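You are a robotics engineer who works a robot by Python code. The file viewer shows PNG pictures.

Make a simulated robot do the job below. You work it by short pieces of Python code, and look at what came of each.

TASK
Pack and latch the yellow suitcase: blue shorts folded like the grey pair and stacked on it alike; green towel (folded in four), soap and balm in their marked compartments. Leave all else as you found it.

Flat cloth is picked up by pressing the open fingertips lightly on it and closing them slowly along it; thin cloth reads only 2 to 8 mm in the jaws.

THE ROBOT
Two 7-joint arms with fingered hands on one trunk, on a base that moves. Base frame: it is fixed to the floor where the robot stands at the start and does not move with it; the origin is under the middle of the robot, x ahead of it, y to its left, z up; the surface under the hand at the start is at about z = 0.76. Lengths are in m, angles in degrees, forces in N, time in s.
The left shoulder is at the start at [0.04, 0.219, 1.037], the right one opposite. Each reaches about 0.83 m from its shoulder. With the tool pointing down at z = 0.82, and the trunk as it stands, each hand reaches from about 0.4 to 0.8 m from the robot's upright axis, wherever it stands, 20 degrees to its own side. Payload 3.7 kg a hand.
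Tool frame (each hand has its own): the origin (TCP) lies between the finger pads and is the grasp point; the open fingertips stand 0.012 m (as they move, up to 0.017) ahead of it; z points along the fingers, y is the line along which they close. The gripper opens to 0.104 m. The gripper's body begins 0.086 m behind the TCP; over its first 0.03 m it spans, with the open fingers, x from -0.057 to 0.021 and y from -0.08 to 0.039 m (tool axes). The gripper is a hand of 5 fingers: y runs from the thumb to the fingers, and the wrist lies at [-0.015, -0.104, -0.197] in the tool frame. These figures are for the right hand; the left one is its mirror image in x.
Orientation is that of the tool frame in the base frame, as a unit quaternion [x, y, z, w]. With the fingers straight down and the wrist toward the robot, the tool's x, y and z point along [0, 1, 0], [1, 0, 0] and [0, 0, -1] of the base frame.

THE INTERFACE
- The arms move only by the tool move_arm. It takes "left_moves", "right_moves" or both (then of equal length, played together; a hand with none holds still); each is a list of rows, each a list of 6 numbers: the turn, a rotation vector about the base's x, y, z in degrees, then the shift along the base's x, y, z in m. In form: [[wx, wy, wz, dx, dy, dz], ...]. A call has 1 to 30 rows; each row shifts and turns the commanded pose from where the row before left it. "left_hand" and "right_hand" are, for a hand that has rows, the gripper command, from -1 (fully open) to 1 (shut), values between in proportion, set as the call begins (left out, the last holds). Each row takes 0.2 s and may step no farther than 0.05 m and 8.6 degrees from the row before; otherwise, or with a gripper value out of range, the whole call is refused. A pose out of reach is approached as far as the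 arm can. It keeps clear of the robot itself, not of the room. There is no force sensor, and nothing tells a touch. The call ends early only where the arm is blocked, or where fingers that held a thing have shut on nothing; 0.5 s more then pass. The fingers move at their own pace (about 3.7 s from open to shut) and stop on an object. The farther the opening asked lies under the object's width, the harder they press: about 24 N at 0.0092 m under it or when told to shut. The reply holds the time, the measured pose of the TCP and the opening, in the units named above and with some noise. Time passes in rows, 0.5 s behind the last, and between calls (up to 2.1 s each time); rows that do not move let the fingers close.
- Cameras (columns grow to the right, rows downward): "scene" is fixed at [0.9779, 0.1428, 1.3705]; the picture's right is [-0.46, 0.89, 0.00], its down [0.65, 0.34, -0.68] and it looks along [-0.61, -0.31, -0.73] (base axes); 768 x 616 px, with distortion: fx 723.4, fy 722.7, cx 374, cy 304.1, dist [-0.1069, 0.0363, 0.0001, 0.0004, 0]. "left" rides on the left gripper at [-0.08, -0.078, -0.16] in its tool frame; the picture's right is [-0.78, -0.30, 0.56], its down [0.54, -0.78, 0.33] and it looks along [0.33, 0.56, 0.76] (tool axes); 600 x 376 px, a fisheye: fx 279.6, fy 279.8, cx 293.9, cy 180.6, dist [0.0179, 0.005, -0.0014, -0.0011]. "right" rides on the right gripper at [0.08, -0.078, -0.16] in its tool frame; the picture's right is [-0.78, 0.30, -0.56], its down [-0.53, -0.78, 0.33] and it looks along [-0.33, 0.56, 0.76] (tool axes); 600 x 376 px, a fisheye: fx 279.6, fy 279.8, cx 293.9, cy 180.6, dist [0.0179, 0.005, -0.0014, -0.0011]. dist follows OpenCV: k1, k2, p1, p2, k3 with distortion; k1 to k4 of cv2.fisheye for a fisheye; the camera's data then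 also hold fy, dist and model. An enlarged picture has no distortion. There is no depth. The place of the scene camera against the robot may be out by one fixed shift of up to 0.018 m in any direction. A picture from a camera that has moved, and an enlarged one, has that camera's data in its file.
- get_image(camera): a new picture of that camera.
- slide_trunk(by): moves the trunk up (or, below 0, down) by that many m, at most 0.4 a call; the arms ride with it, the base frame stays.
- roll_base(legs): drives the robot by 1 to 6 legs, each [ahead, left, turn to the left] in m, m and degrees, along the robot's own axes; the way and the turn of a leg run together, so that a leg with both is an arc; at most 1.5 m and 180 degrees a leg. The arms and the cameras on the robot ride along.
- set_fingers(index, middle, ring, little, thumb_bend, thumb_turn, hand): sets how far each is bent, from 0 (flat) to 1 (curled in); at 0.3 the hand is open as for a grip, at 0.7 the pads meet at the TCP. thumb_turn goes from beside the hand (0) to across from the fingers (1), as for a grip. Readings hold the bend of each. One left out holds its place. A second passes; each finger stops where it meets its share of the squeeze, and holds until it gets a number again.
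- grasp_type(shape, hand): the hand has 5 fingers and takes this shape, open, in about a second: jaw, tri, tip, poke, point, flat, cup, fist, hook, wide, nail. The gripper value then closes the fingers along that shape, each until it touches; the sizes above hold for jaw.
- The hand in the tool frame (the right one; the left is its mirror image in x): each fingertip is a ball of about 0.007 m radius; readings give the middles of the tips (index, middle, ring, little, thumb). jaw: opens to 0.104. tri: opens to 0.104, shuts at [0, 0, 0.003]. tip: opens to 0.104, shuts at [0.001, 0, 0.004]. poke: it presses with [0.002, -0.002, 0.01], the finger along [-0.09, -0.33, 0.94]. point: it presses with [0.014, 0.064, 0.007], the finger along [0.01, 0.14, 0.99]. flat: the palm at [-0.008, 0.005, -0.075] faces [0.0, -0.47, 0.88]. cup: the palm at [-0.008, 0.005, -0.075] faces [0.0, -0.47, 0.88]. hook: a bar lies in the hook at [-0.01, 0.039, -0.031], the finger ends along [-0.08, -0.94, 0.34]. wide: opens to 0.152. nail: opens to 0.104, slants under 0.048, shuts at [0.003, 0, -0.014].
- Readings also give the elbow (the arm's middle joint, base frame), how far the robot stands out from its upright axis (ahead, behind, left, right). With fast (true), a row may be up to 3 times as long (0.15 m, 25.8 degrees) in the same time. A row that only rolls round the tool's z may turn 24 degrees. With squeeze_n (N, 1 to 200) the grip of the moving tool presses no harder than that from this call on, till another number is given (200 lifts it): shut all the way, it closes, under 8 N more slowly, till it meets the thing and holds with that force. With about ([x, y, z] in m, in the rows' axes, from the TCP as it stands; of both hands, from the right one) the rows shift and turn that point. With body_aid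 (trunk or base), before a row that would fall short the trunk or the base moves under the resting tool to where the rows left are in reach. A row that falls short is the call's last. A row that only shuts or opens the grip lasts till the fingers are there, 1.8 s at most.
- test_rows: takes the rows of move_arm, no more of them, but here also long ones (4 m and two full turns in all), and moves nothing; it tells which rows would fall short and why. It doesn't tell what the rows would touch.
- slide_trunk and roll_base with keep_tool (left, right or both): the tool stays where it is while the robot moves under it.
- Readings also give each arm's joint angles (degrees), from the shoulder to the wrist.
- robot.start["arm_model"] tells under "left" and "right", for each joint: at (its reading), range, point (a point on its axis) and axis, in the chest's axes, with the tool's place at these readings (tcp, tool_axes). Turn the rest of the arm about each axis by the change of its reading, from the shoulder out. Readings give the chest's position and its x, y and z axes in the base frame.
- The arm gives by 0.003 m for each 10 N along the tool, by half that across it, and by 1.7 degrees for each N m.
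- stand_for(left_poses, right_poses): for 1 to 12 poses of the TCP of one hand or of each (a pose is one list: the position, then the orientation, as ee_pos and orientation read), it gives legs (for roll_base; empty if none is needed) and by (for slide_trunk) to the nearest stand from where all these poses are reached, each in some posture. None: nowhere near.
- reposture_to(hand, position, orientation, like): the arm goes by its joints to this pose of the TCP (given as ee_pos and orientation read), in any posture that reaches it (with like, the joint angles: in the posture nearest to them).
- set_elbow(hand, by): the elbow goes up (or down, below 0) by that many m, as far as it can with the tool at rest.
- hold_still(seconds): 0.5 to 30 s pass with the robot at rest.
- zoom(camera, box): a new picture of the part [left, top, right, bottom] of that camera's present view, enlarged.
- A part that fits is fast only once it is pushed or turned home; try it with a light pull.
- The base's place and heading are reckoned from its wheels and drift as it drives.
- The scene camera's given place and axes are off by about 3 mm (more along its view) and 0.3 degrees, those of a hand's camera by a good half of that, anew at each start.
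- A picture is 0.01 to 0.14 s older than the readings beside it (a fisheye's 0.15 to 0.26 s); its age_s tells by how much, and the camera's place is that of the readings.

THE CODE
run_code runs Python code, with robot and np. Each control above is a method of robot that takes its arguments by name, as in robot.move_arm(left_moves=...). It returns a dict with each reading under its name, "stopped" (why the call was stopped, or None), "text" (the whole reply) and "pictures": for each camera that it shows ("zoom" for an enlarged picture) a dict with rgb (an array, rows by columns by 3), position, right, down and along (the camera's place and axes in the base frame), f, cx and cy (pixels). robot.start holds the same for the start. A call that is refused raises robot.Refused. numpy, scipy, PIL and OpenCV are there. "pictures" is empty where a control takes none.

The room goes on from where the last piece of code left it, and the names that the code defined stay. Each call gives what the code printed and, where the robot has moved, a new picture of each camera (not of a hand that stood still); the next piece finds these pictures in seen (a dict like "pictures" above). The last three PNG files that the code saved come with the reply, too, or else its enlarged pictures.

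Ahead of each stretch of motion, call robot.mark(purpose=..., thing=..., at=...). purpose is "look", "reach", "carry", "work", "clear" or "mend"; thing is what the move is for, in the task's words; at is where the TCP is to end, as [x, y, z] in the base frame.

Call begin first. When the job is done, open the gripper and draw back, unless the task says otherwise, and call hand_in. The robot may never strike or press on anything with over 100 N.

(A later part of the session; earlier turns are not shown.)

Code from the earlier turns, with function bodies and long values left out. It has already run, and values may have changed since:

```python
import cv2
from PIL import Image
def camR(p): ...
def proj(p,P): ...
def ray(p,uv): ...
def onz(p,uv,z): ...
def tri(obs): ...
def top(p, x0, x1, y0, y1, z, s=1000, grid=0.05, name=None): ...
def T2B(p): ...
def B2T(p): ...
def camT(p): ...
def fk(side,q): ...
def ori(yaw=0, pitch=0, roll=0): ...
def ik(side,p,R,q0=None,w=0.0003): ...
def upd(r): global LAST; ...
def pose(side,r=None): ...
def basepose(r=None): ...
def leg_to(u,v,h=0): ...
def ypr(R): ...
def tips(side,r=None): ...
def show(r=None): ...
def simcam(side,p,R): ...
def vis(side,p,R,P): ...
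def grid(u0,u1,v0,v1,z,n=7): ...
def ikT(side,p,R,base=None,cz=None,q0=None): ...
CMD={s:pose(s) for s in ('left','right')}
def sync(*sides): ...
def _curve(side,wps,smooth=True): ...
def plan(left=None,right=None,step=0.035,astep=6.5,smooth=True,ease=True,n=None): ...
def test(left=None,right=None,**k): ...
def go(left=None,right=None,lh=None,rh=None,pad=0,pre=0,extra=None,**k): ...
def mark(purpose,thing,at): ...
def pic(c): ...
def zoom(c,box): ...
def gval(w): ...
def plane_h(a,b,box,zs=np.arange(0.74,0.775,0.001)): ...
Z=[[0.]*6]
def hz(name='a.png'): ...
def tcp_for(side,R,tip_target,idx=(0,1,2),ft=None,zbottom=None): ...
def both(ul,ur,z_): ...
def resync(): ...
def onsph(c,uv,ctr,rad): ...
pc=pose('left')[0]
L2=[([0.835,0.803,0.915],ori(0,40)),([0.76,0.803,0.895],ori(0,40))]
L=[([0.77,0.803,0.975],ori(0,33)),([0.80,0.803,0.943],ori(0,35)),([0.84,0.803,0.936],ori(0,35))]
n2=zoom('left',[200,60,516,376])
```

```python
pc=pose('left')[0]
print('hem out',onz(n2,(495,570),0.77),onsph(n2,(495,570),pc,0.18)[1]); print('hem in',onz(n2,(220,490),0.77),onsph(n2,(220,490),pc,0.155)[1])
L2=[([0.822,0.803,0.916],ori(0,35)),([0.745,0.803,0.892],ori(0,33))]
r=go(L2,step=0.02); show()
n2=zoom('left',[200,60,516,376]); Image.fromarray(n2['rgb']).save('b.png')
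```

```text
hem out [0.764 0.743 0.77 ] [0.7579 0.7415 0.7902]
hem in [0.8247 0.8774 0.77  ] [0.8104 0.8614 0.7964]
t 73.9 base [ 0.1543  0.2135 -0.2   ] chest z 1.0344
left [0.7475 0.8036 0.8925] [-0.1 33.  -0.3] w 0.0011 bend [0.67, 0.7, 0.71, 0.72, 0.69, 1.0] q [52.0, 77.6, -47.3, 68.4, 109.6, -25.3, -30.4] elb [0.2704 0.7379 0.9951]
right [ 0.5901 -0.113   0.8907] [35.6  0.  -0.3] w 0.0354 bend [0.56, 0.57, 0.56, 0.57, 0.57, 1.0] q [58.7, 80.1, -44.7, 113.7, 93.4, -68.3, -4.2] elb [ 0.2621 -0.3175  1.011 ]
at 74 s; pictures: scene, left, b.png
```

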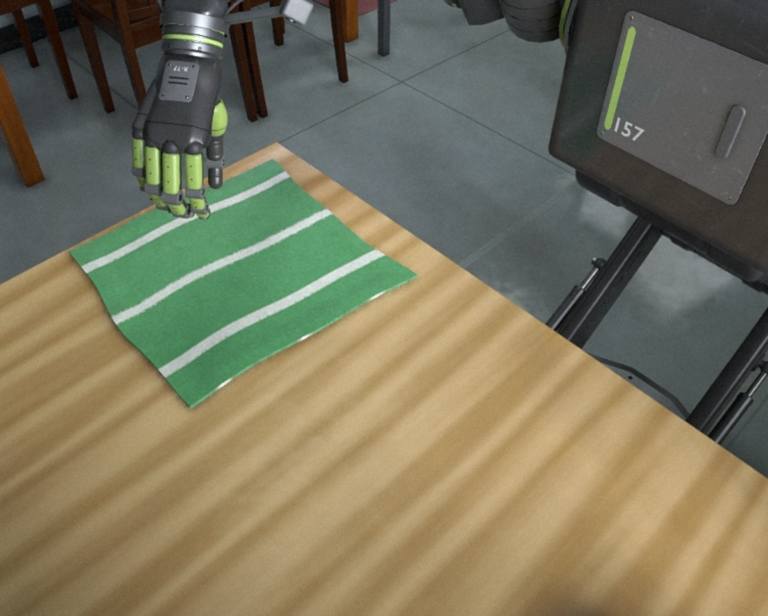

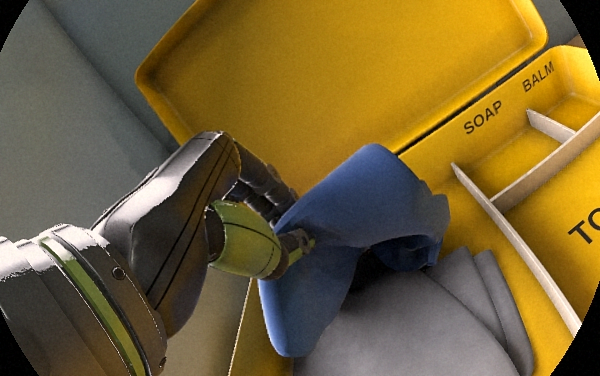

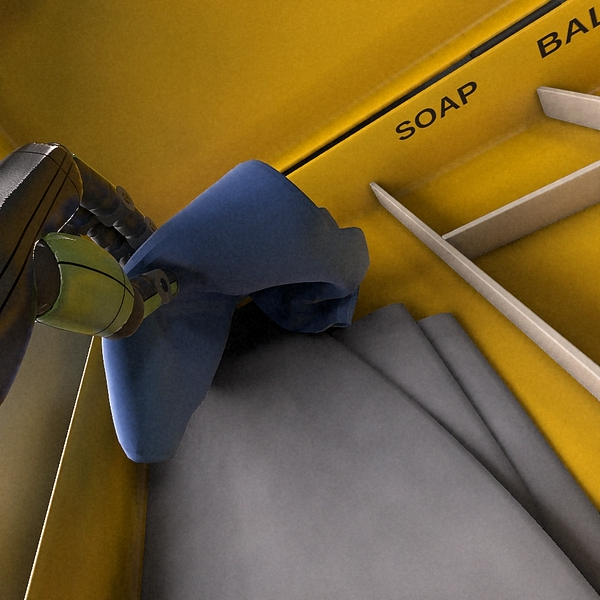

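```python
L2=[([0.69,0.806,0.89],ori(0,32)),([0.655,0.808,0.887],ori(0,32))]
r=go(L2,step=0.018); show()
n2=zoom('left',[200,60,516,376]); Image.fromarray(n2['rgb']).save('b.png')
```

```text
t 76.9 base [ 0.1542  0.2136 -0.2   ] chest z 1.0343
left [0.6576 0.8079 0.8876] [-0.3 32.  -0. ] w 0.0011 bend [0.67, 0.7, 0.71, 0.72, 0.69, 1.0] q [45.0, 97.5, -57.9, 85.3, 145.8, -14.1, -52.6] elb [0.1874 0.7484 1.06  ]
right [ 0.5896 -0.113   0.8909] [35.6 -0.  -0.3] w 0.0354 bend [0.56, 0.57, 0.56, 0.57, 0.57, 1.0] q [58.7, 80.1, -44.7, 113.7, 93.4, -68.3, -4.2] elb [ 0.2621 -0.3175  1.011 ]
at 77 s; pictures: scene, left, b.png
```

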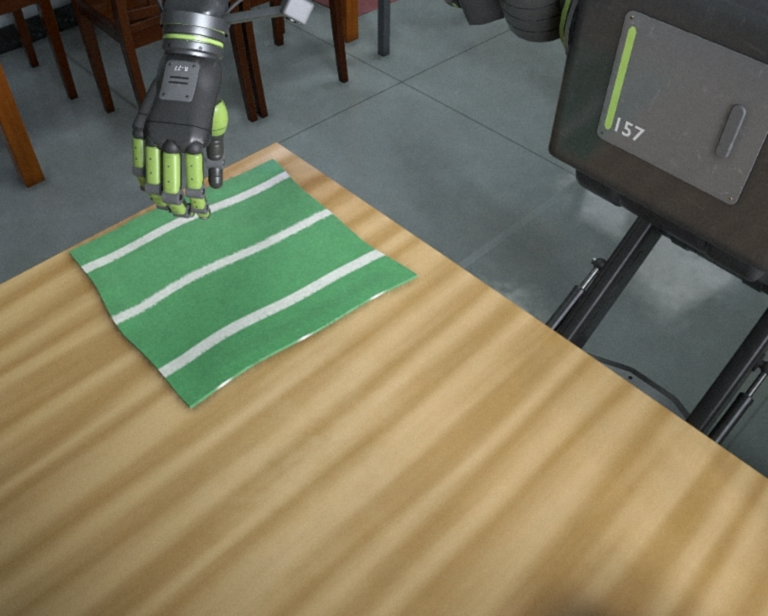

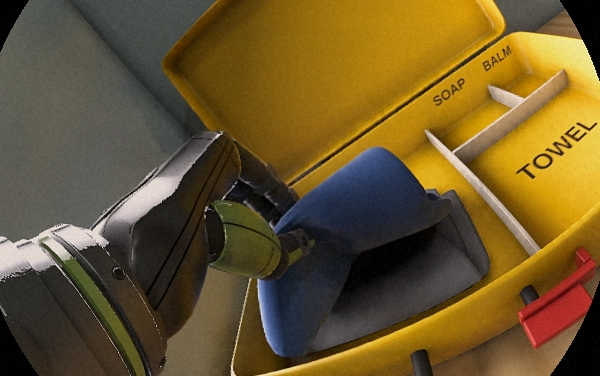

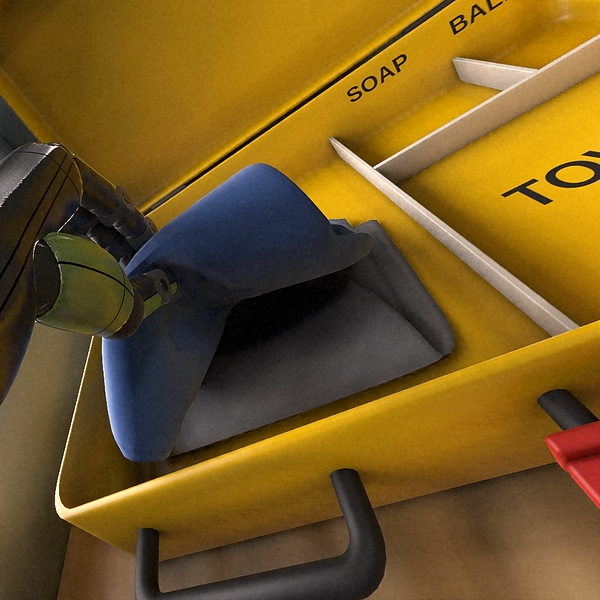

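```python
pc=pose('left')[0]
print('corner',onz(n2,(332,224),0.772),'notch',onsph(n2,(370,240),pc,0.115)[1],'foldL',onsph(n2,(140,460),pc,0.10)[1],'foldR',onsph(n2,(255,163),pc,0.09)[1])
print('rim',onz(n2,(62,517),0.83),onz(n2,(580,329),0.83))
L2=[([0.668,0.804,0.86],ori(0,24)),([0.668,0.802,0.828],ori(0,17))]
test(L2)
r=go(L2,step=0.015,astep=3.5); show()
n2=zoom('left',[200,60,516,376]); Image.fromarray(n2['rgb']).save('b.png')
```

```text
corner [0.7652 0.7164 0.772 ] notch [0.6689 0.7098 0.8287] foldL [0.605  0.8676 0.827 ] foldR [0.7124 0.7366 0.8841]
rim [0.5899 0.9185 0.83  ] [0.5912 0.681  0.83  ]
4 rows: every row is in reach
left fingertips at the last pose, as now bent (base frame): [[0.907, 0.53, 0.828], [0.908, 0.546, 0.827], [0.908, 0.562, 0.828], [0.91, 0.578, 0.842], [0.89, 0.538, 0.824]]
t 78.7 base [ 0.1542  0.2136 -0.2   ] chest z 1.0343
left [0.67   0.8021 0.8288] [-0.2 16.9  0.2] w 0.0011 bend [0.67, 0.7, 0.71, 0.72, 0.69, 1.0] q [34.9, 86.1, -39.6, 77.6, 103.0, -32.1, -18.9] elb [0.2291 0.7468 1.016 ]
right [ 0.5895 -0.1132  0.8909] [35.6  0.  -0.3] w 0.0354 bend [0.56, 0.57, 0.56, 0.57, 0.57, 1.0] q [58.7, 80.1, -44.7, 113.7, 93.4, -68.3, -4.2] elb [ 0.2621 -0.3175  1.011 ]
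at 79 s; pictures: scene, left, b.png
```

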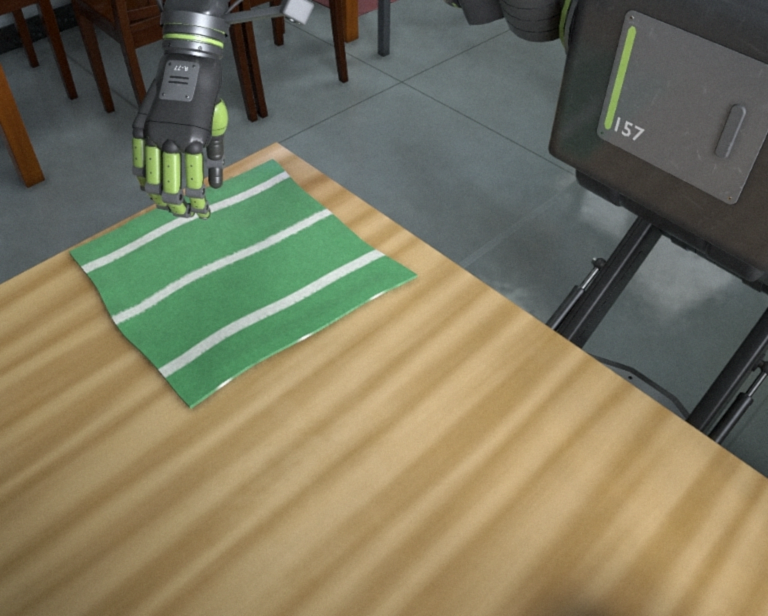

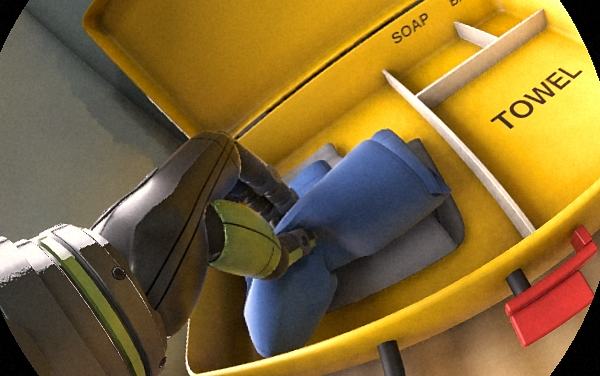

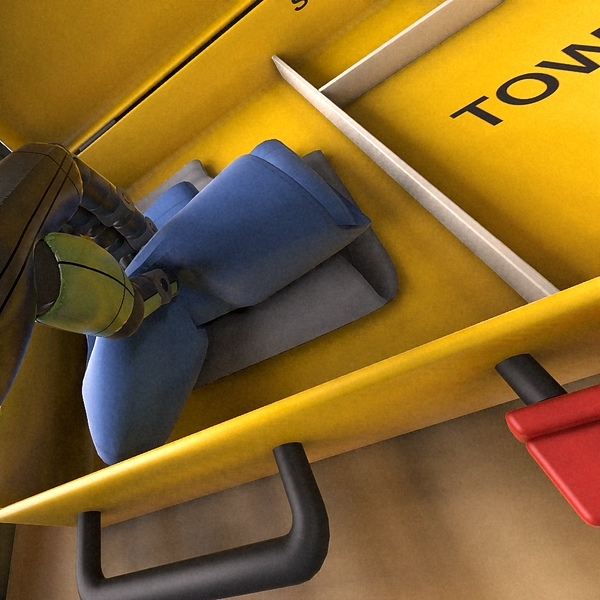

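```python
L2=[([0.657,0.80,0.818],ori(-14,15)),([0.654,0.80,0.805],ori(-24,12))]
test(L2)
r=go(L2,step=0.012,astep=4.5); show()
n2=zoom('left',[200,60,516,376]); Image.fromarray(n2['rgb']).save('b.png')
```

```text
5 rows: every row is in reach
left fingertips at the last pose, as now bent (base frame): [[0.889, 0.529, 0.804], [0.896, 0.544, 0.803], [0.903, 0.558, 0.805], [0.913, 0.571, 0.819], [0.876, 0.544, 0.802]]
  off left [ 0.0034 -0.0011  0.0036] 0.4
t 80.5 base [ 0.1543  0.2135 -0.2   ] chest z 1.0343
left [0.6574 0.7989 0.8086] [-24.1  12.3   0.2] w 0.0011 bend [0.67, 0.7, 0.71, 0.72, 0.69, 1.0] q [42.3, 75.0, -34.3, 56.9, 116.0, -60.4, -58.5] elb [0.2716 0.7341 0.9771]
right [ 0.5896 -0.1137  0.8908] [35.6  0.  -0.3] w 0.0354 bend [0.56, 0.57, 0.56, 0.57, 0.57, 1.0] q [58.7, 80.1, -44.7, 113.7, 93.4, -68.3, -4.2] elb [ 0.2621 -0.3175  1.011 ]
at 81 s; pictures: scene, left, b.png
```

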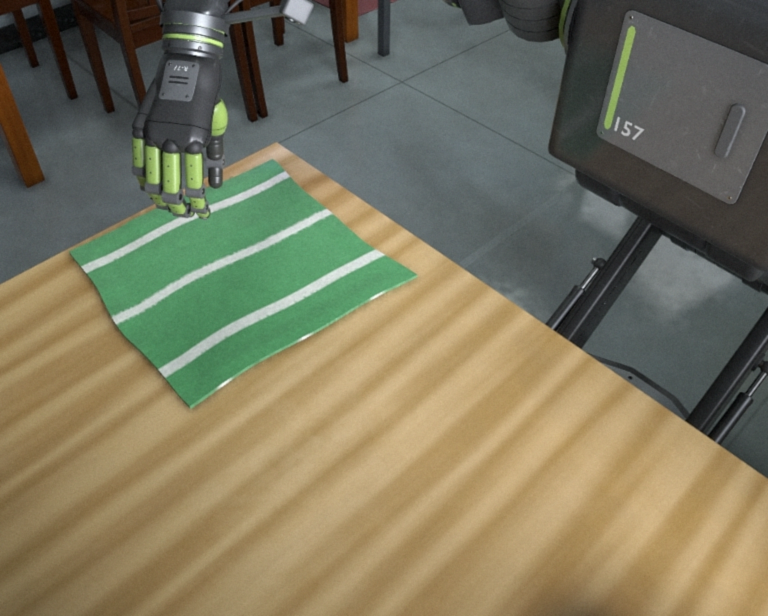

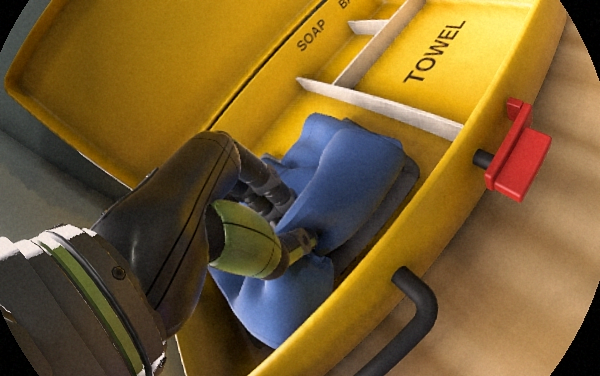

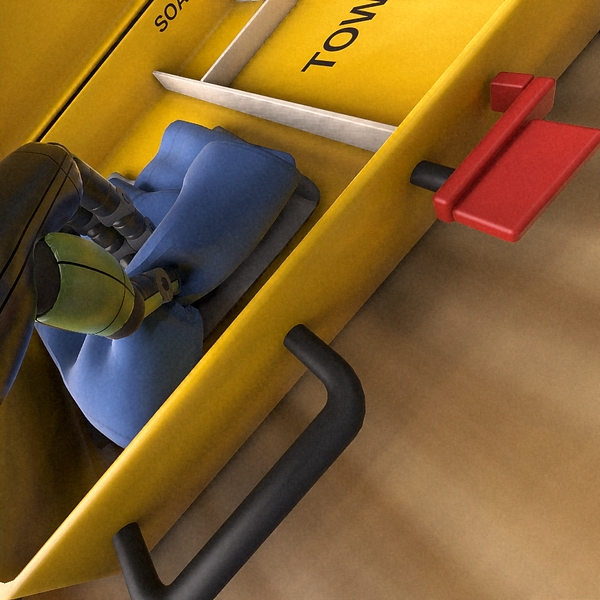

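```python
G1=grid(0.61,0.85,0.68,0.92,0.785)
out=[]
for yaw in (-10,0,15):
  for pitch in (0,10,20):
    for u in (0.56,0.6,0.64):
      for v in (0.80,0.86,0.9):
        for z_ in (0.92,0.97):
          p=np.array([u,v,z_]); a=vis('left',p,ori(yaw,pitch),G1).mean()
          out.append((a-np.linalg.norm(p-CMD['left'][0])*0.5,a,yaw,pitch,u,v,z_))
out.sort(reverse=True)
for o in out[:10]: print(np.round(o,2),ikT('left',o[4:7],ori(o[2],o[3]))[:2])
```

```text
[ 0.93  1.   15.   20.    0.64  0.86  0.92] (array([ 40.,  96., -39.,  81.,  90., -35.,   5.]), np.float64(0.0))
[ 0.93  1.   15.   20.    0.6   0.86  0.92] (array([ 38., 107., -47.,  88., 102., -26.,   2.]), np.float64(0.0))
[ 0.93  1.   15.   10.    0.6   0.86  0.92] (array([ 40.,  98., -37.,  81.,  95., -48.,   1.]), np.float64(0.0))
[ 0.93  1.   15.    0.    0.6   0.86  0.92] (array([ 52.,  85., -32.,  71.,  81., -72.,  -2.]), np.float64(0.0))
[ 0.92  1.   15.   10.    0.64  0.9   0.92] (array([ 57.,  81., -34.,  61.,  82., -61., -11.]), np.float64(0.0))
[ 0.92  1.   15.    0.    0.64  0.9   0.92] (array([ 75.,  72., -42.,  47.,  72., -75., -16.]), np.float64(0.0))
[ 0.92  1.    0.   20.    0.64  0.9   0.92] (array([ 48.,  84., -31.,  55., 110., -54., -40.]), np.float64(0.0))
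[ 0.92  1.    0.   10.    0.64  0.9   0.92] (array([ 67.,  76., -37.,  47.,  91., -69., -36.]), np.float64(0.0))
[0.92 1.   0.   0.   0.64 0.9  0.92] (array([ 85.,  67., -47.,  33.,  79., -79., -39.]), np.float64(0.0))
[  0.92   1.   -10.    20.     0.64   0.9    0.92] (array([ 62.,  76., -32.,  40., 108., -68., -56.]), np.float64(0.0))
at 81 s; pictures: none, as the robot has not moved
```

```python
mark('clear','blue shorts',[0.61,0.85,0.92])
L=[([0.650,0.80,0.822],ori(-20,6)),([0.625,0.805,0.858],ori(-12,2)),([0.605,0.85,0.92],ori(12,5))]
test(L)
r=go(L,step=0.02,lh=gval(0.022),pre=2); show()
n2=zoom('left',[230,60,516,346]); Image.fromarray(n2['rgb']).save('b.png')
top(n2,0.56,0.9,0.64,0.98,0.78,s=2000,grid=0.02,name='a.png')
```

```text
8 rows: every row is in reach
left fingertips at the last pose, as now bent (base frame): [[0.864, 0.599, 0.917], [0.861, 0.614, 0.917], [0.858, 0.63, 0.921], [0.861, 0.646, 0.934], [0.846, 0.601, 0.918]]
t 83.8 base [ 0.1543  0.2135 -0.2   ] chest z 1.0345
left [0.6072 0.8505 0.9208] [12.2  5.1 -0.1] w 0.0204 bend [0.62, 0.62, 0.61, 0.62, 0.63, 1.0] q [49.8, 90.6, -36.0, 76.3, 88.8, -61.4, -2.4] elb [0.2139 0.748  1.0419]
right [ 0.5896 -0.113   0.8908] [35.6 -0.  -0.3] w 0.0354 bend [0.56, 0.57, 0.56, 0.57, 0.57, 1.0] q [58.7, 80.1, -44.7, 113.7, 93.4, -68.3, -4.2] elb [ 0.2621 -0.3175  1.011 ]
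at 84 s; pictures: scene, left, b.png, a.png
```

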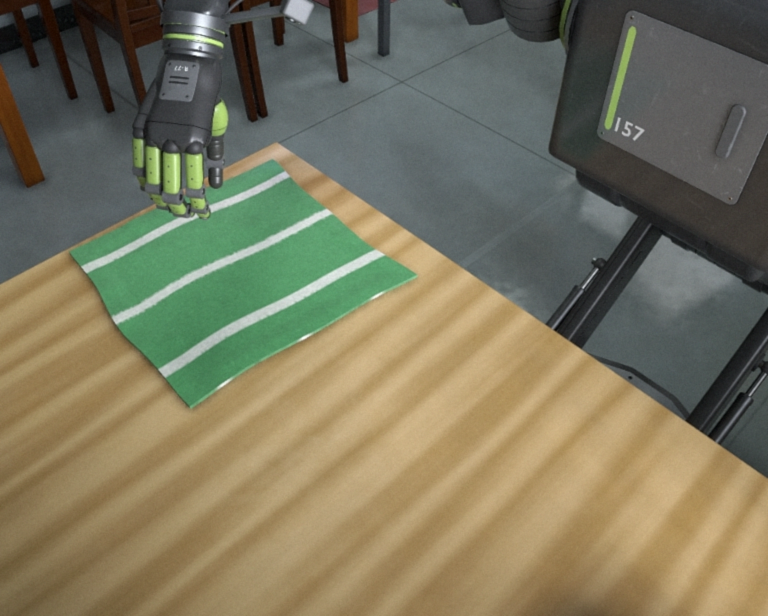

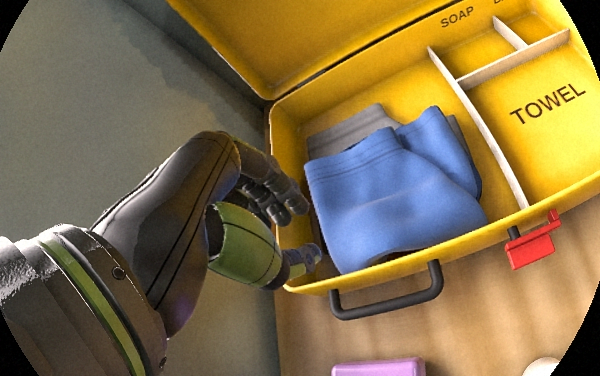

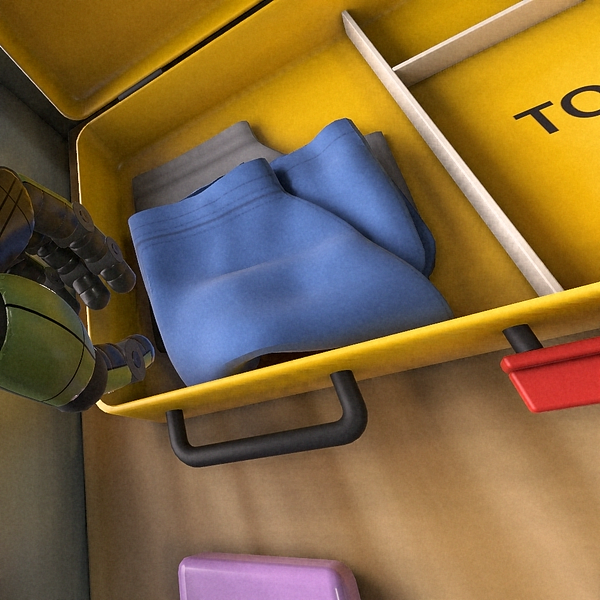

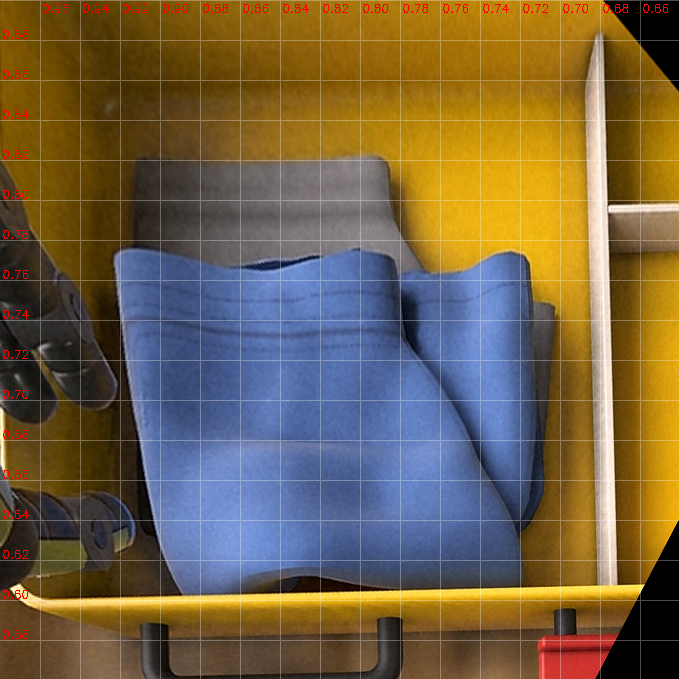

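```python
V1=n2
mark('mend','blue shorts',[0.755,0.845,0.795])
r=upd(robot.roll_base(legs=[leg_to(0.19,0.30,0)],keep_tool='left')); show(); resync()
V2=zoom('left',[230,60,516,346])
L=[([0.70,0.848,0.885],ori(4,4)),([0.745,0.846,0.85],ori(0,4))]
test(L+[([0.755,0.846,0.795],ori(0,4)),([0.81,0.846,0.81],ori(0,15))])
r=go(L,step=0.03,lh=gval(0.036)); show()
V3=zoom('left',[200,110,466,376]); Image.fromarray(np.hstack([V2['rgb'],V3['rgb']])).save('b.png')
```

```text
t 86.4 base [0.1921 0.2967 0.    ] chest z 1.0344
left [0.6096 0.8491 0.9213] [11.8  5.1  0.2] w 0.0204 bend [0.62, 0.62, 0.61, 0.62, 0.63, 1.0] q [47.1, 104.3, -42.8, 101.9, 88.6, -52.4, 17.6] elb [0.1952 0.8292 1.09  ]
right [ 0.6255 -0.0258  0.8909] [35.7 -0.  -0.2] w 0.0354 bend [0.56, 0.57, 0.56, 0.57, 0.57, 1.0] q [58.7, 80.0, -44.7, 113.7, 93.4, -68.3, -4.2] elb [ 0.2982 -0.2298  1.0111]
resync left [0.61   0.8494 0.9214] [11.8065  5.1084  0.1568]
resync right [ 0.6254 -0.0257  0.8909] [35.6068  0.0664 -0.2058]
9 rows: every row is in reach
left fingertips at the last pose, as now bent (base frame): [[1.058, 0.521, 0.81], [1.064, 0.537, 0.81], [1.069, 0.554, 0.814], [1.072, 0.567, 0.826], [1.026, 0.539, 0.802]]
t 89.0 base [0.1921 0.2966 0.    ] chest z 1.0345
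left [0.7449 0.8469 0.8492] [0.1 3.9 0. ] w 0.0345 bend [0.56, 0.56, 0.56, 0.56, 0.57, 1.0] q [53.8, 68.4, -35.1, 70.3, 75.4, -63.8, -7.2] elb [0.3454 0.8086 0.973 ]
right [ 0.6264 -0.0254  0.8905] [35.7 -0.  -0.2] w 0.0354 bend [0.56, 0.57, 0.56, 0.57, 0.57, 1.0] q [58.7, 80.1, -44.7, 113.7, 93.4, -68.3, -4.2] elb [ 0.2982 -0.2298  1.0111]
at 89 s; pictures: scene, right, left, b.png
```

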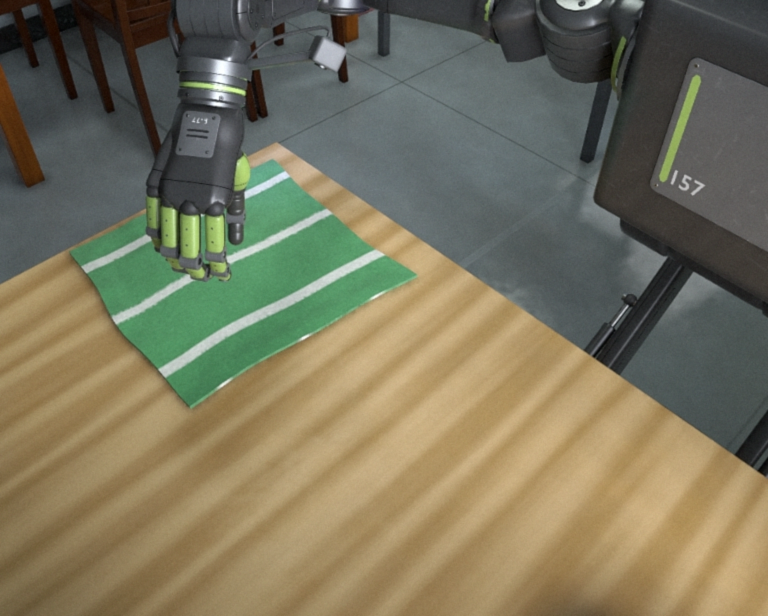

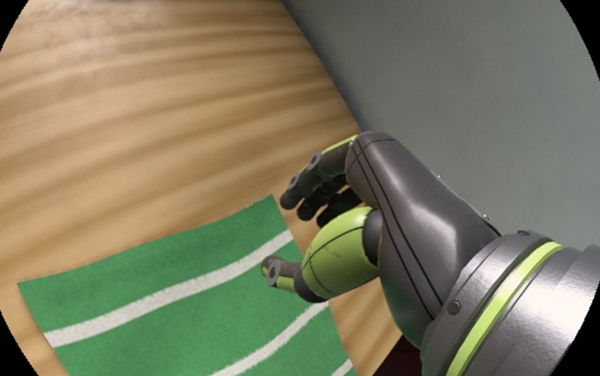

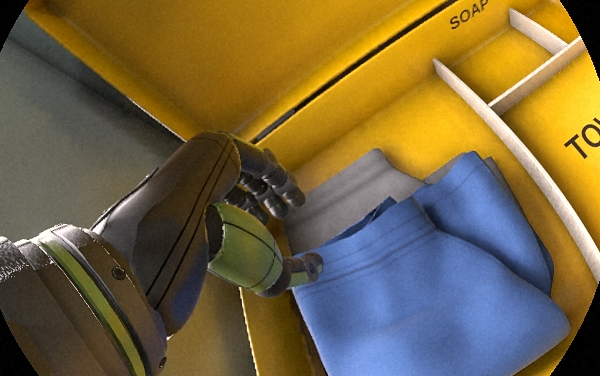

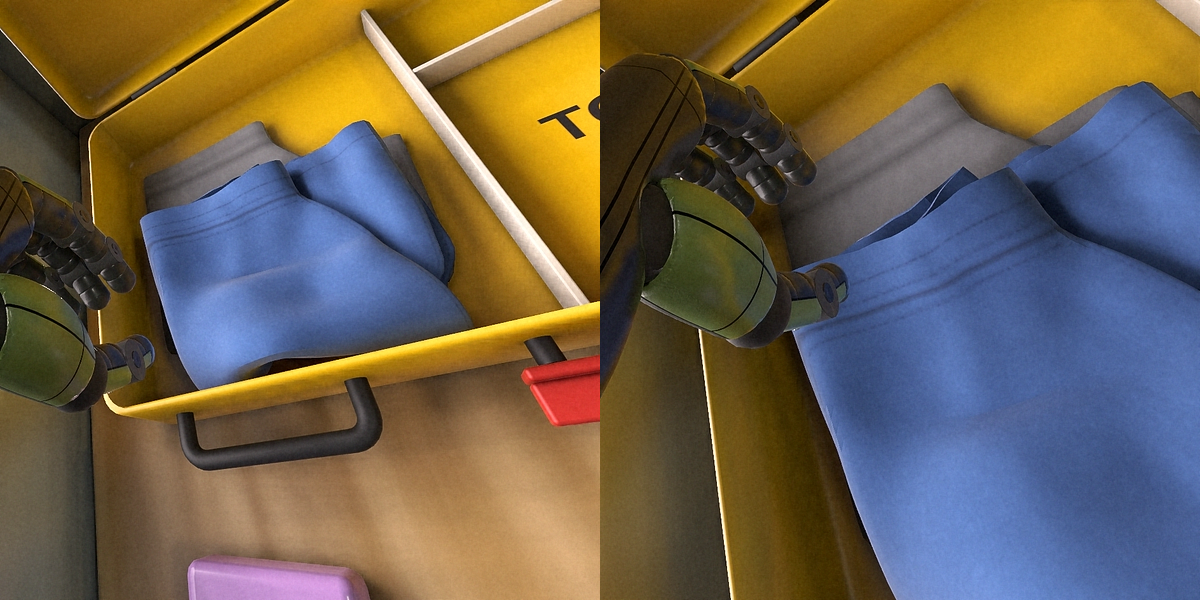

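```python
for k,o in {'grey waist out':[(V2,(260,121)),(V3,(343,83))],'blue waist out':[(V2,(279,160)),(V3,(408,168))],'blue inner':[(V2,(256,161)),(V3,(364,167))],'blue band base':[(V2,(302,195)),(V3,(458,229))],
 'hem':[(V2,(362,121)),(V3,(545,82))],'blue waist ctr':[(V2,(141,216)),(V3,(186,270))]}.items(): print(k,*tri(o))
lp=pic('left')
print('junction',*tri([(V2,(415,72)),(lp,(489,108))]))
print('div end',*tri([(V2,(364,12)),(lp,(434,58))]))
A=top(V2,0.58,0.9,0.66,0.97,0.778,s=1900,grid=0.02); B=top(lp,0.58,0.9,0.66,0.97,0.778,s=1900,grid=0.02)
Image.fromarray(np.hstack([A,B])).save('a.png')
```

```text
grey waist out [0.8305 0.775  0.761 ] [0.0003 0.0003]
blue waist out [0.7432 0.7701 0.8063] [0.0007 0.0007]
blue inner [0.7557 0.7859 0.8016] [0.0004 0.0004]
blue band base [0.7173 0.7666 0.7892] [0.0015 0.0015]
hem [0.7507 0.7101 0.7974] [0.0002 0.0002]
blue waist ctr [0.7579 0.8951 0.7976] [0.0013 0.0013]
junction [0.7872 0.6636 0.776 ] [0.0008 0.0008]
div end [0.8816 0.6628 0.7707] [0.0013 0.0013]
at 89 s; pictures: a.png
```

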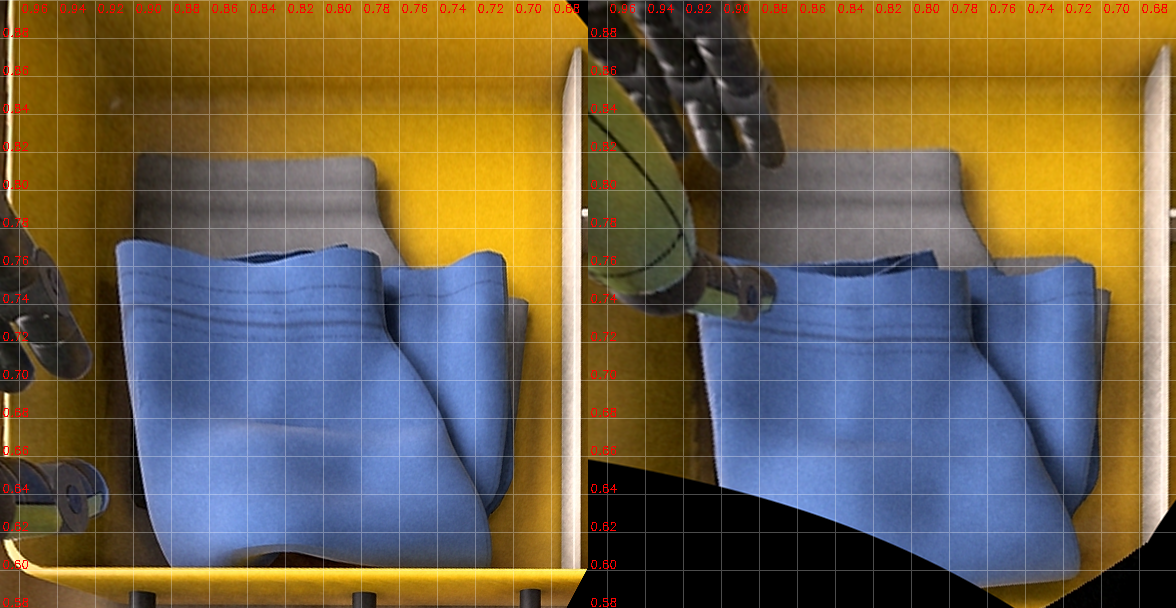

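```python
def edge3d(ca,pa,cb,pb):
    pb=np.array(pb,float); t=np.linspace(0,len(pb)-1,200); B=np.c_[np.interp(t,range(len(pb)),pb[:,0]),np.interp(t,range(len(pb)),pb[:,1])]
    for a in pa:
        best=min((tri([(ca,a),(cb,b)]) for b in B),key=lambda x:x[1][0]); print(a,*best)
edge3d(V3,[(250,250),(290,237),(320,218),(350,195),(380,180)],V2,[(141,216),(170,208),(195,201),(215,194),(235,179),(255,165),(279,160)])
print()
edge3d(V3,[(285,224),(315,204),(340,184)],V2,[(198,199),(215,188),(230,180),(256,161)])
print('grey edge'); edge3d(V3,[(230,160),(290,120)],V2,[(143,177),(200,153),(260,121)])
print('hem'); edge3d(V3,[(415,160),(445,145),(490,120)],V2,[(285,165),(305,155),(330,140),(348,124),(362,121)])
w1=zoom('left',[290,140,430,280]); w2=zoom('left',[400,120,580,300]); Image.fromarray(np.hstack([w1['rgb'],w2['rgb']])).save('a.png')
```

```text
(250, 250) [0.748  0.8533 0.8007] [0. 0.]
(290, 237) [0.7431 0.8312 0.8026] [0.0001 0.0001]
(320, 218) [0.7431 0.8138 0.8049] [0.0001 0.0001]
(350, 195) [0.7435 0.7965 0.8099] [0. 0.]
(380, 180) [0.7401 0.7822 0.816 ] [0. 0.]

(285, 224) [0.7558 0.8348 0.7902] [0.0001 0.0001]
(315, 204) [0.7557 0.8157 0.7933] [0. 0.]
(340, 184) [0.7578 0.8004 0.7945] [0. 0.]
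grey edge
(230, 160) [0.8157 0.8545 0.7784] [0.0001 0.0001]
(290, 120) [0.825  0.8128 0.7663] [0.0001 0.0001]
hem
(415, 160) [0.7565 0.7667 0.78  ] [0.0001 0.0001]
(445, 145) [0.7538 0.7524 0.7845] [0. 0.]
(490, 120) [0.7493 0.7335 0.7944] [0.0001 0.0001]
at 89 s; pictures: a.png
```

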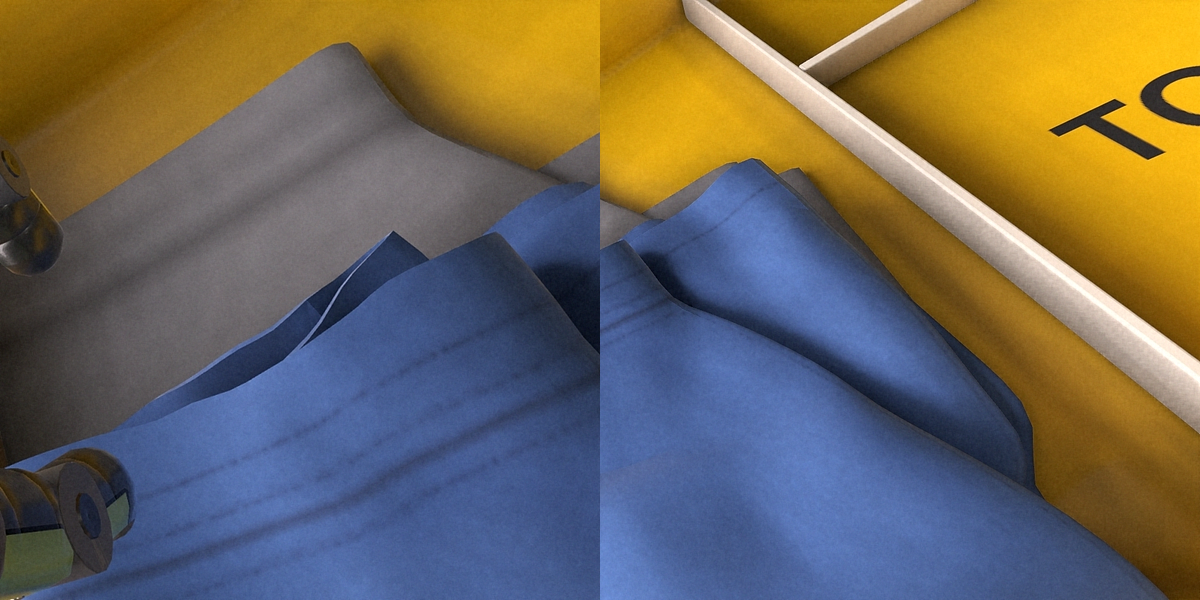

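```python
RS=ori(0,-22)
ft45=np.array([[-0.0059,0.0289,0.0037],[0.011,0.0293,0.0043],[0.0272,0.0304,-0.0001],[0.0422,0.0319,-0.0112],[0,-0.03,0.002]])
def tp(tipc): return np.array(tipc)-(ft45[:2]@RS.T).mean(0)
L=[(tp([0.782,0.828,0.82]),ori(0,-18)),(tp([0.778,0.828,0.790]),RS),(tp([0.748,0.828,0.789]),RS)]
print([l[0] for l in L]); test(L)
r=go(L,step=0.012,astep=5,lh=gval(0.045),smooth=False); show(); print(tips('left'))
w1=zoom('left',[240,150,420,330])
Image.fromarray(w1['rgb']).save('a.png')
```

```text
[array([0.7565, 0.8254, 0.8346]), array([0.7525, 0.8254, 0.8046]), array([0.7225, 0.8254, 0.8036])]
7 rows: every row is in reach
left fingertips at the last pose, as now bent (base frame): [[0.972, 0.53, 0.79], [0.978, 0.546, 0.79], [0.986, 0.561, 0.793], [0.995, 0.572, 0.804], [0.93, 0.551, 0.81]]
t 91.6 base [0.1921 0.2966 0.    ] chest z 1.0345
left [0.7223 0.8255 0.8028] [  0.2 -21.9   0.1] w 0.0433 bend [0.52, 0.52, 0.52, 0.53, 0.53, 1.0] q [67.1, 54.6, -43.7, 52.3, 65.1, -87.5, -10.3] elb [0.4183 0.7693 0.972 ]
right [ 0.6266 -0.0258  0.8902] [35.7 -0.  -0.2] w 0.0354 bend [0.56, 0.57, 0.56, 0.57, 0.57, 1.0] q [58.7, 80.1, -44.7, 113.7, 93.4, -68.3, -4.2] elb [ 0.2982 -0.2298  1.0111]
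[[0.7488 0.8199 0.7883]
 [0.7493 0.8364 0.7871]
 [0.7508 0.8531 0.7912]
 [0.757  0.8688 0.8032]
 [0.694  0.826  0.8112]]
at 92 s; pictures: scene, left, a.png
```

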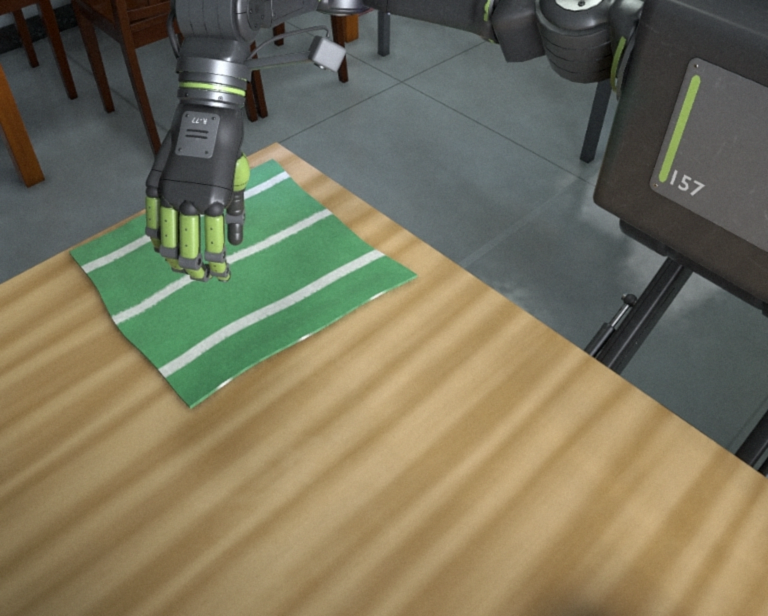

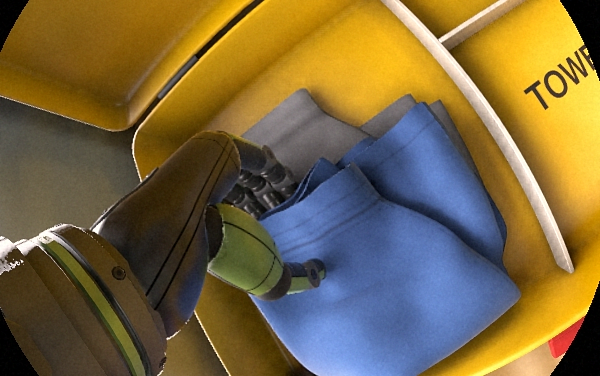

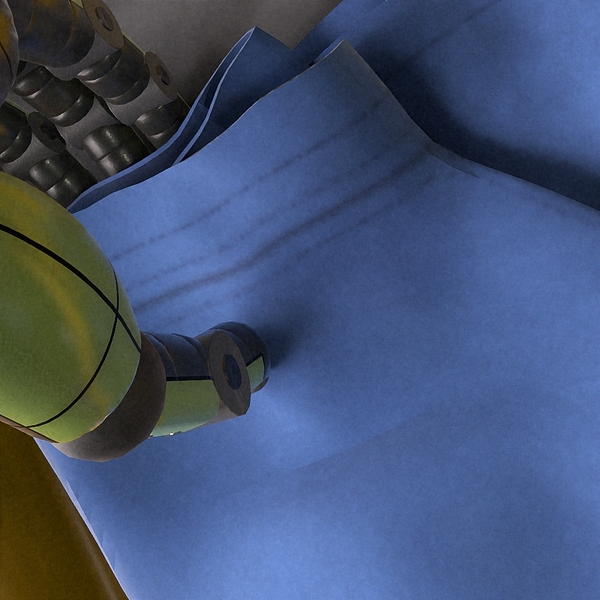

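```python
r=upd(robot.move_arm(left_moves=Z*2,left_hand=1)); show()
w1=zoom('left',[230,80,526,376])
L=[([0.74,0.826,0.808],ori(0,-18)),([0.765,0.827,0.808],ori(0,-12))]
r=go(L,step=0.012); show()
w2=zoom('left',[230,80,526,376])
Image.fromarray(np.hstack([w1['rgb'],w2['rgb']])).save('a.png')
top(pic('left'),0.58,0.9,0.66,0.97,0.785,s=1900,grid=0.02,name='b.png')
```

```text
t 94.7 base [0.1921 0.2966 0.    ] chest z 1.0345
left [0.7221 0.8253 0.8036] [  0.2 -21.9   0.1] w 0.0 bend [0.67, 0.71, 0.72, 0.72, 0.7, 1.0] q [67.2, 54.5, -43.7, 52.1, 65.1, -87.6, -10.5] elb [0.4186 0.7683 0.973 ]
right [ 0.6265 -0.0258  0.8903] [35.7 -0.  -0.2] w 0.0354 bend [0.56, 0.57, 0.56, 0.57, 0.57, 1.0] q [58.7, 80.1, -44.7, 113.7, 93.4, -68.3, -4.2] elb [ 0.2982 -0.2298  1.0111]
t 96.2 base [0.1921 0.2966 0.    ] chest z 1.0345
left [0.7644 0.8273 0.807 ] [  0.  -12.1  -0.2] w 0.0 bend [0.66, 0.71, 0.72, 0.72, 0.7, 1.0] q [67.0, 52.6, -41.0, 49.4, 64.8, -78.2, -12.6] elb [0.4259 0.7626 0.9691]
right [ 0.6266 -0.0257  0.8903] [35.7 -0.  -0.2] w 0.0354 bend [0.56, 0.57, 0.56, 0.57, 0.57, 1.0] q [58.7, 80.1, -44.7, 113.7, 93.4, -68.3, -4.2] elb [ 0.2982 -0.2298  1.0111]
at 96 s; pictures: scene, left, a.png, b.png
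```

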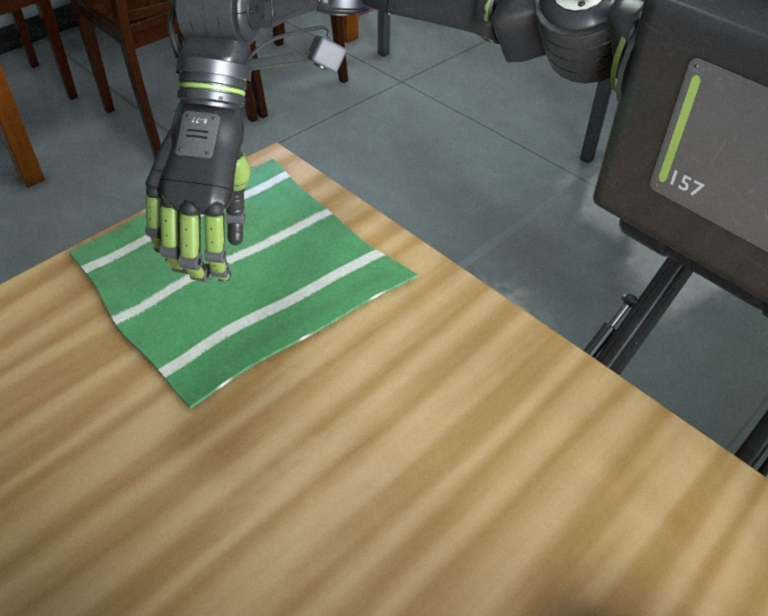

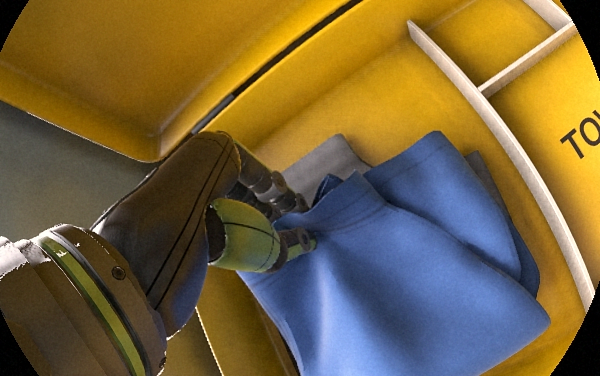

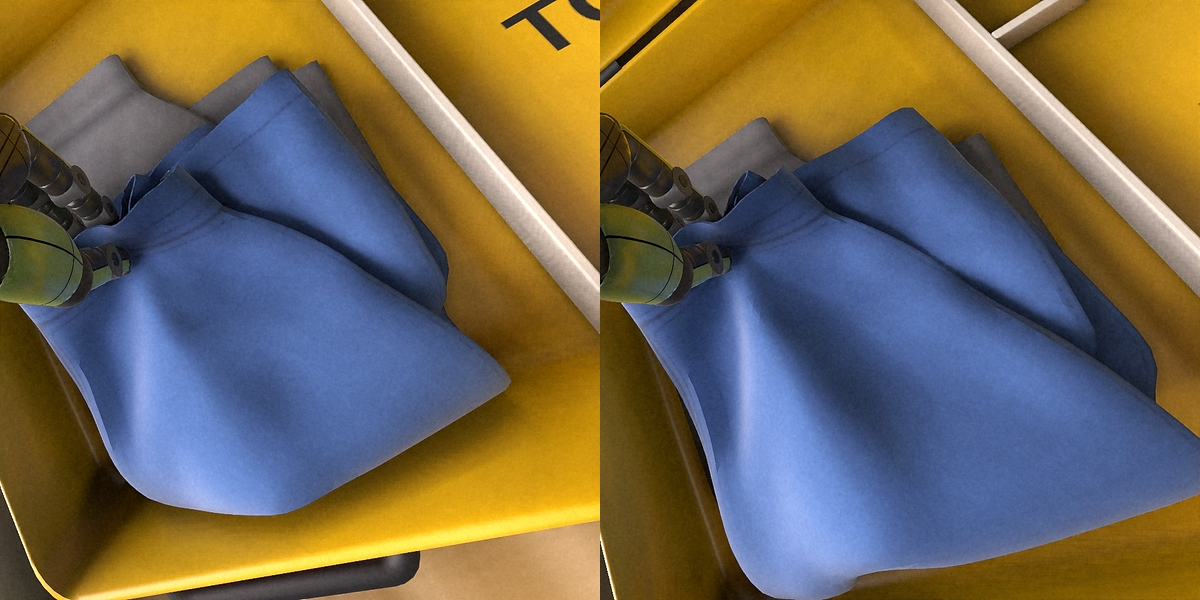

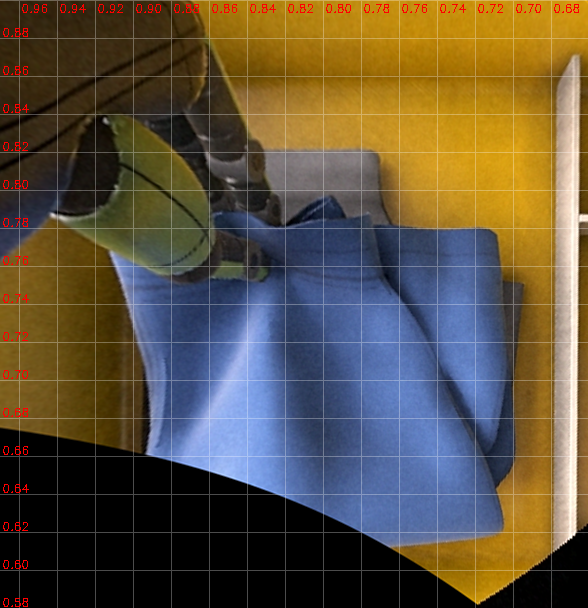

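```python
r=go([([0.787,0.829,0.803],ori(0,-6))],step=0.01); 
w1=pic('left')
mark('clear','blue shorts',[0.70,0.85,0.90])
L=[([0.798,0.829,0.810],ori(0,-2)),([0.795,0.83,0.85],ori(0,5)),([0.69,0.85,0.90],ori(8,3))]
test(L)
r=go(L,step=0.022,lh=gval(0.038),pre=3); show()
V4=zoom('left',[230,70,536,376]); Image.fromarray(V4['rgb']).save('a.png')
top(V4,0.58,0.9,0.66,0.97,0.785,s=1900,grid=0.02,name='b.png')
```

```text
7 rows: every row is in reach
left fingertips at the last pose, as now bent (base frame): [[0.938, 0.568, 0.893], [0.936, 0.589, 0.895], [0.936, 0.604, 0.899], [0.94, 0.619, 0.911], [0.923, 0.576, 0.895]]
t 100.9 base [0.1921 0.2966 0.    ] chest z 1.0338
left [0.6891 0.85   0.8999] [ 7.8  3.  -0.4] w 0.0382 bend [0.55, 0.55, 0.56, 0.55, 0.55, 1.0] q [51.0, 80.5, -33.3, 84.7, 76.9, -67.6, 8.1] elb [0.2925 0.8293 1.0081]
right [ 0.626  -0.0254  0.8906] [35.7 -0.  -0.2] w 0.0354 bend [0.56, 0.57, 0.56, 0.57, 0.57, 1.0] q [58.8, 80.0, -44.6, 113.7, 93.5, -68.4, -4.2] elb [ 0.2982 -0.2298  1.0111]
at 101 s; pictures: scene, left, a.png, b.png
```

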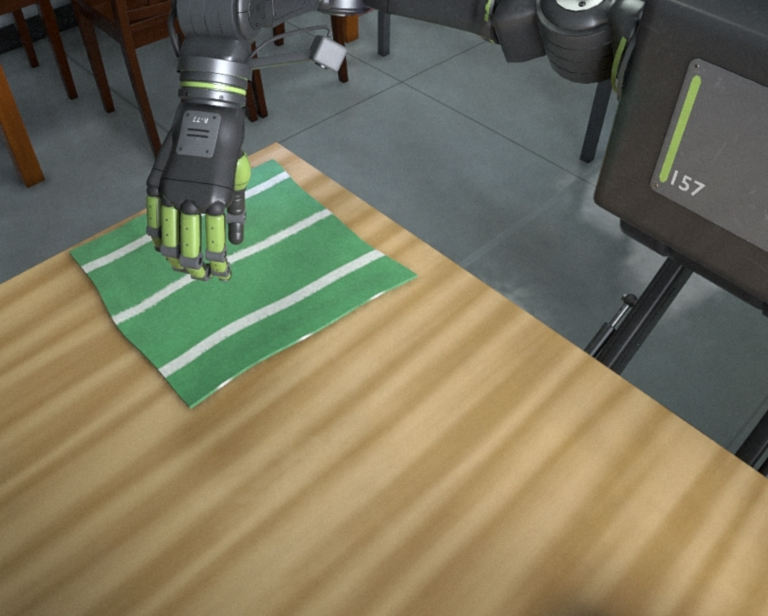

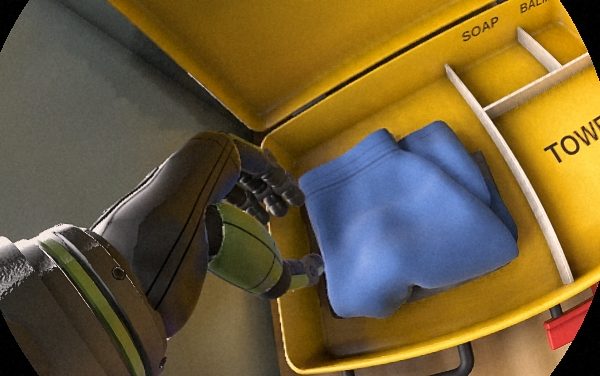

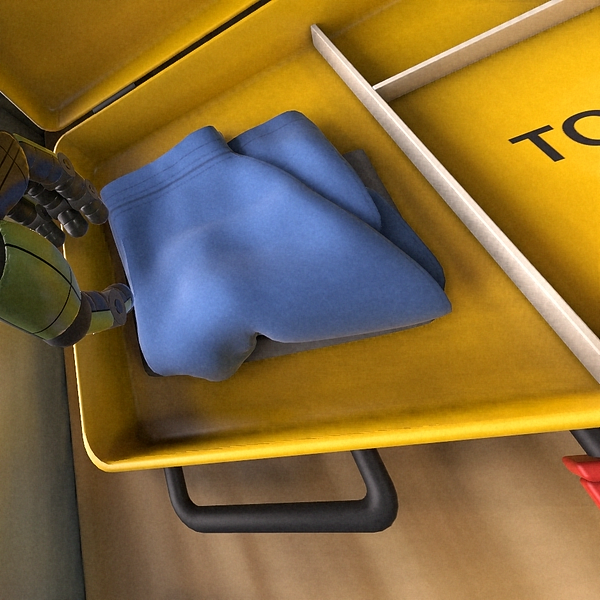

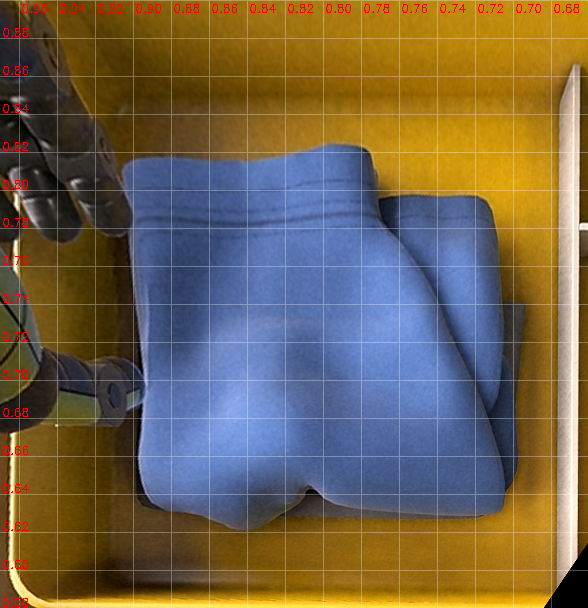

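```python
w2=zoom('left',[400,105,530,235]); w3=zoom('left',[310,200,450,340])
Image.fromarray(np.hstack([w3['rgb'],w2['rgb']])).save('a.png')
Image.fromarray(cv2.resize(w1['rgb'],None,fx=2,fy=2,interpolation=cv2.INTER_CUBIC)).save('b.png')
```

```text
at 101 s; pictures: a.png, b.png
```

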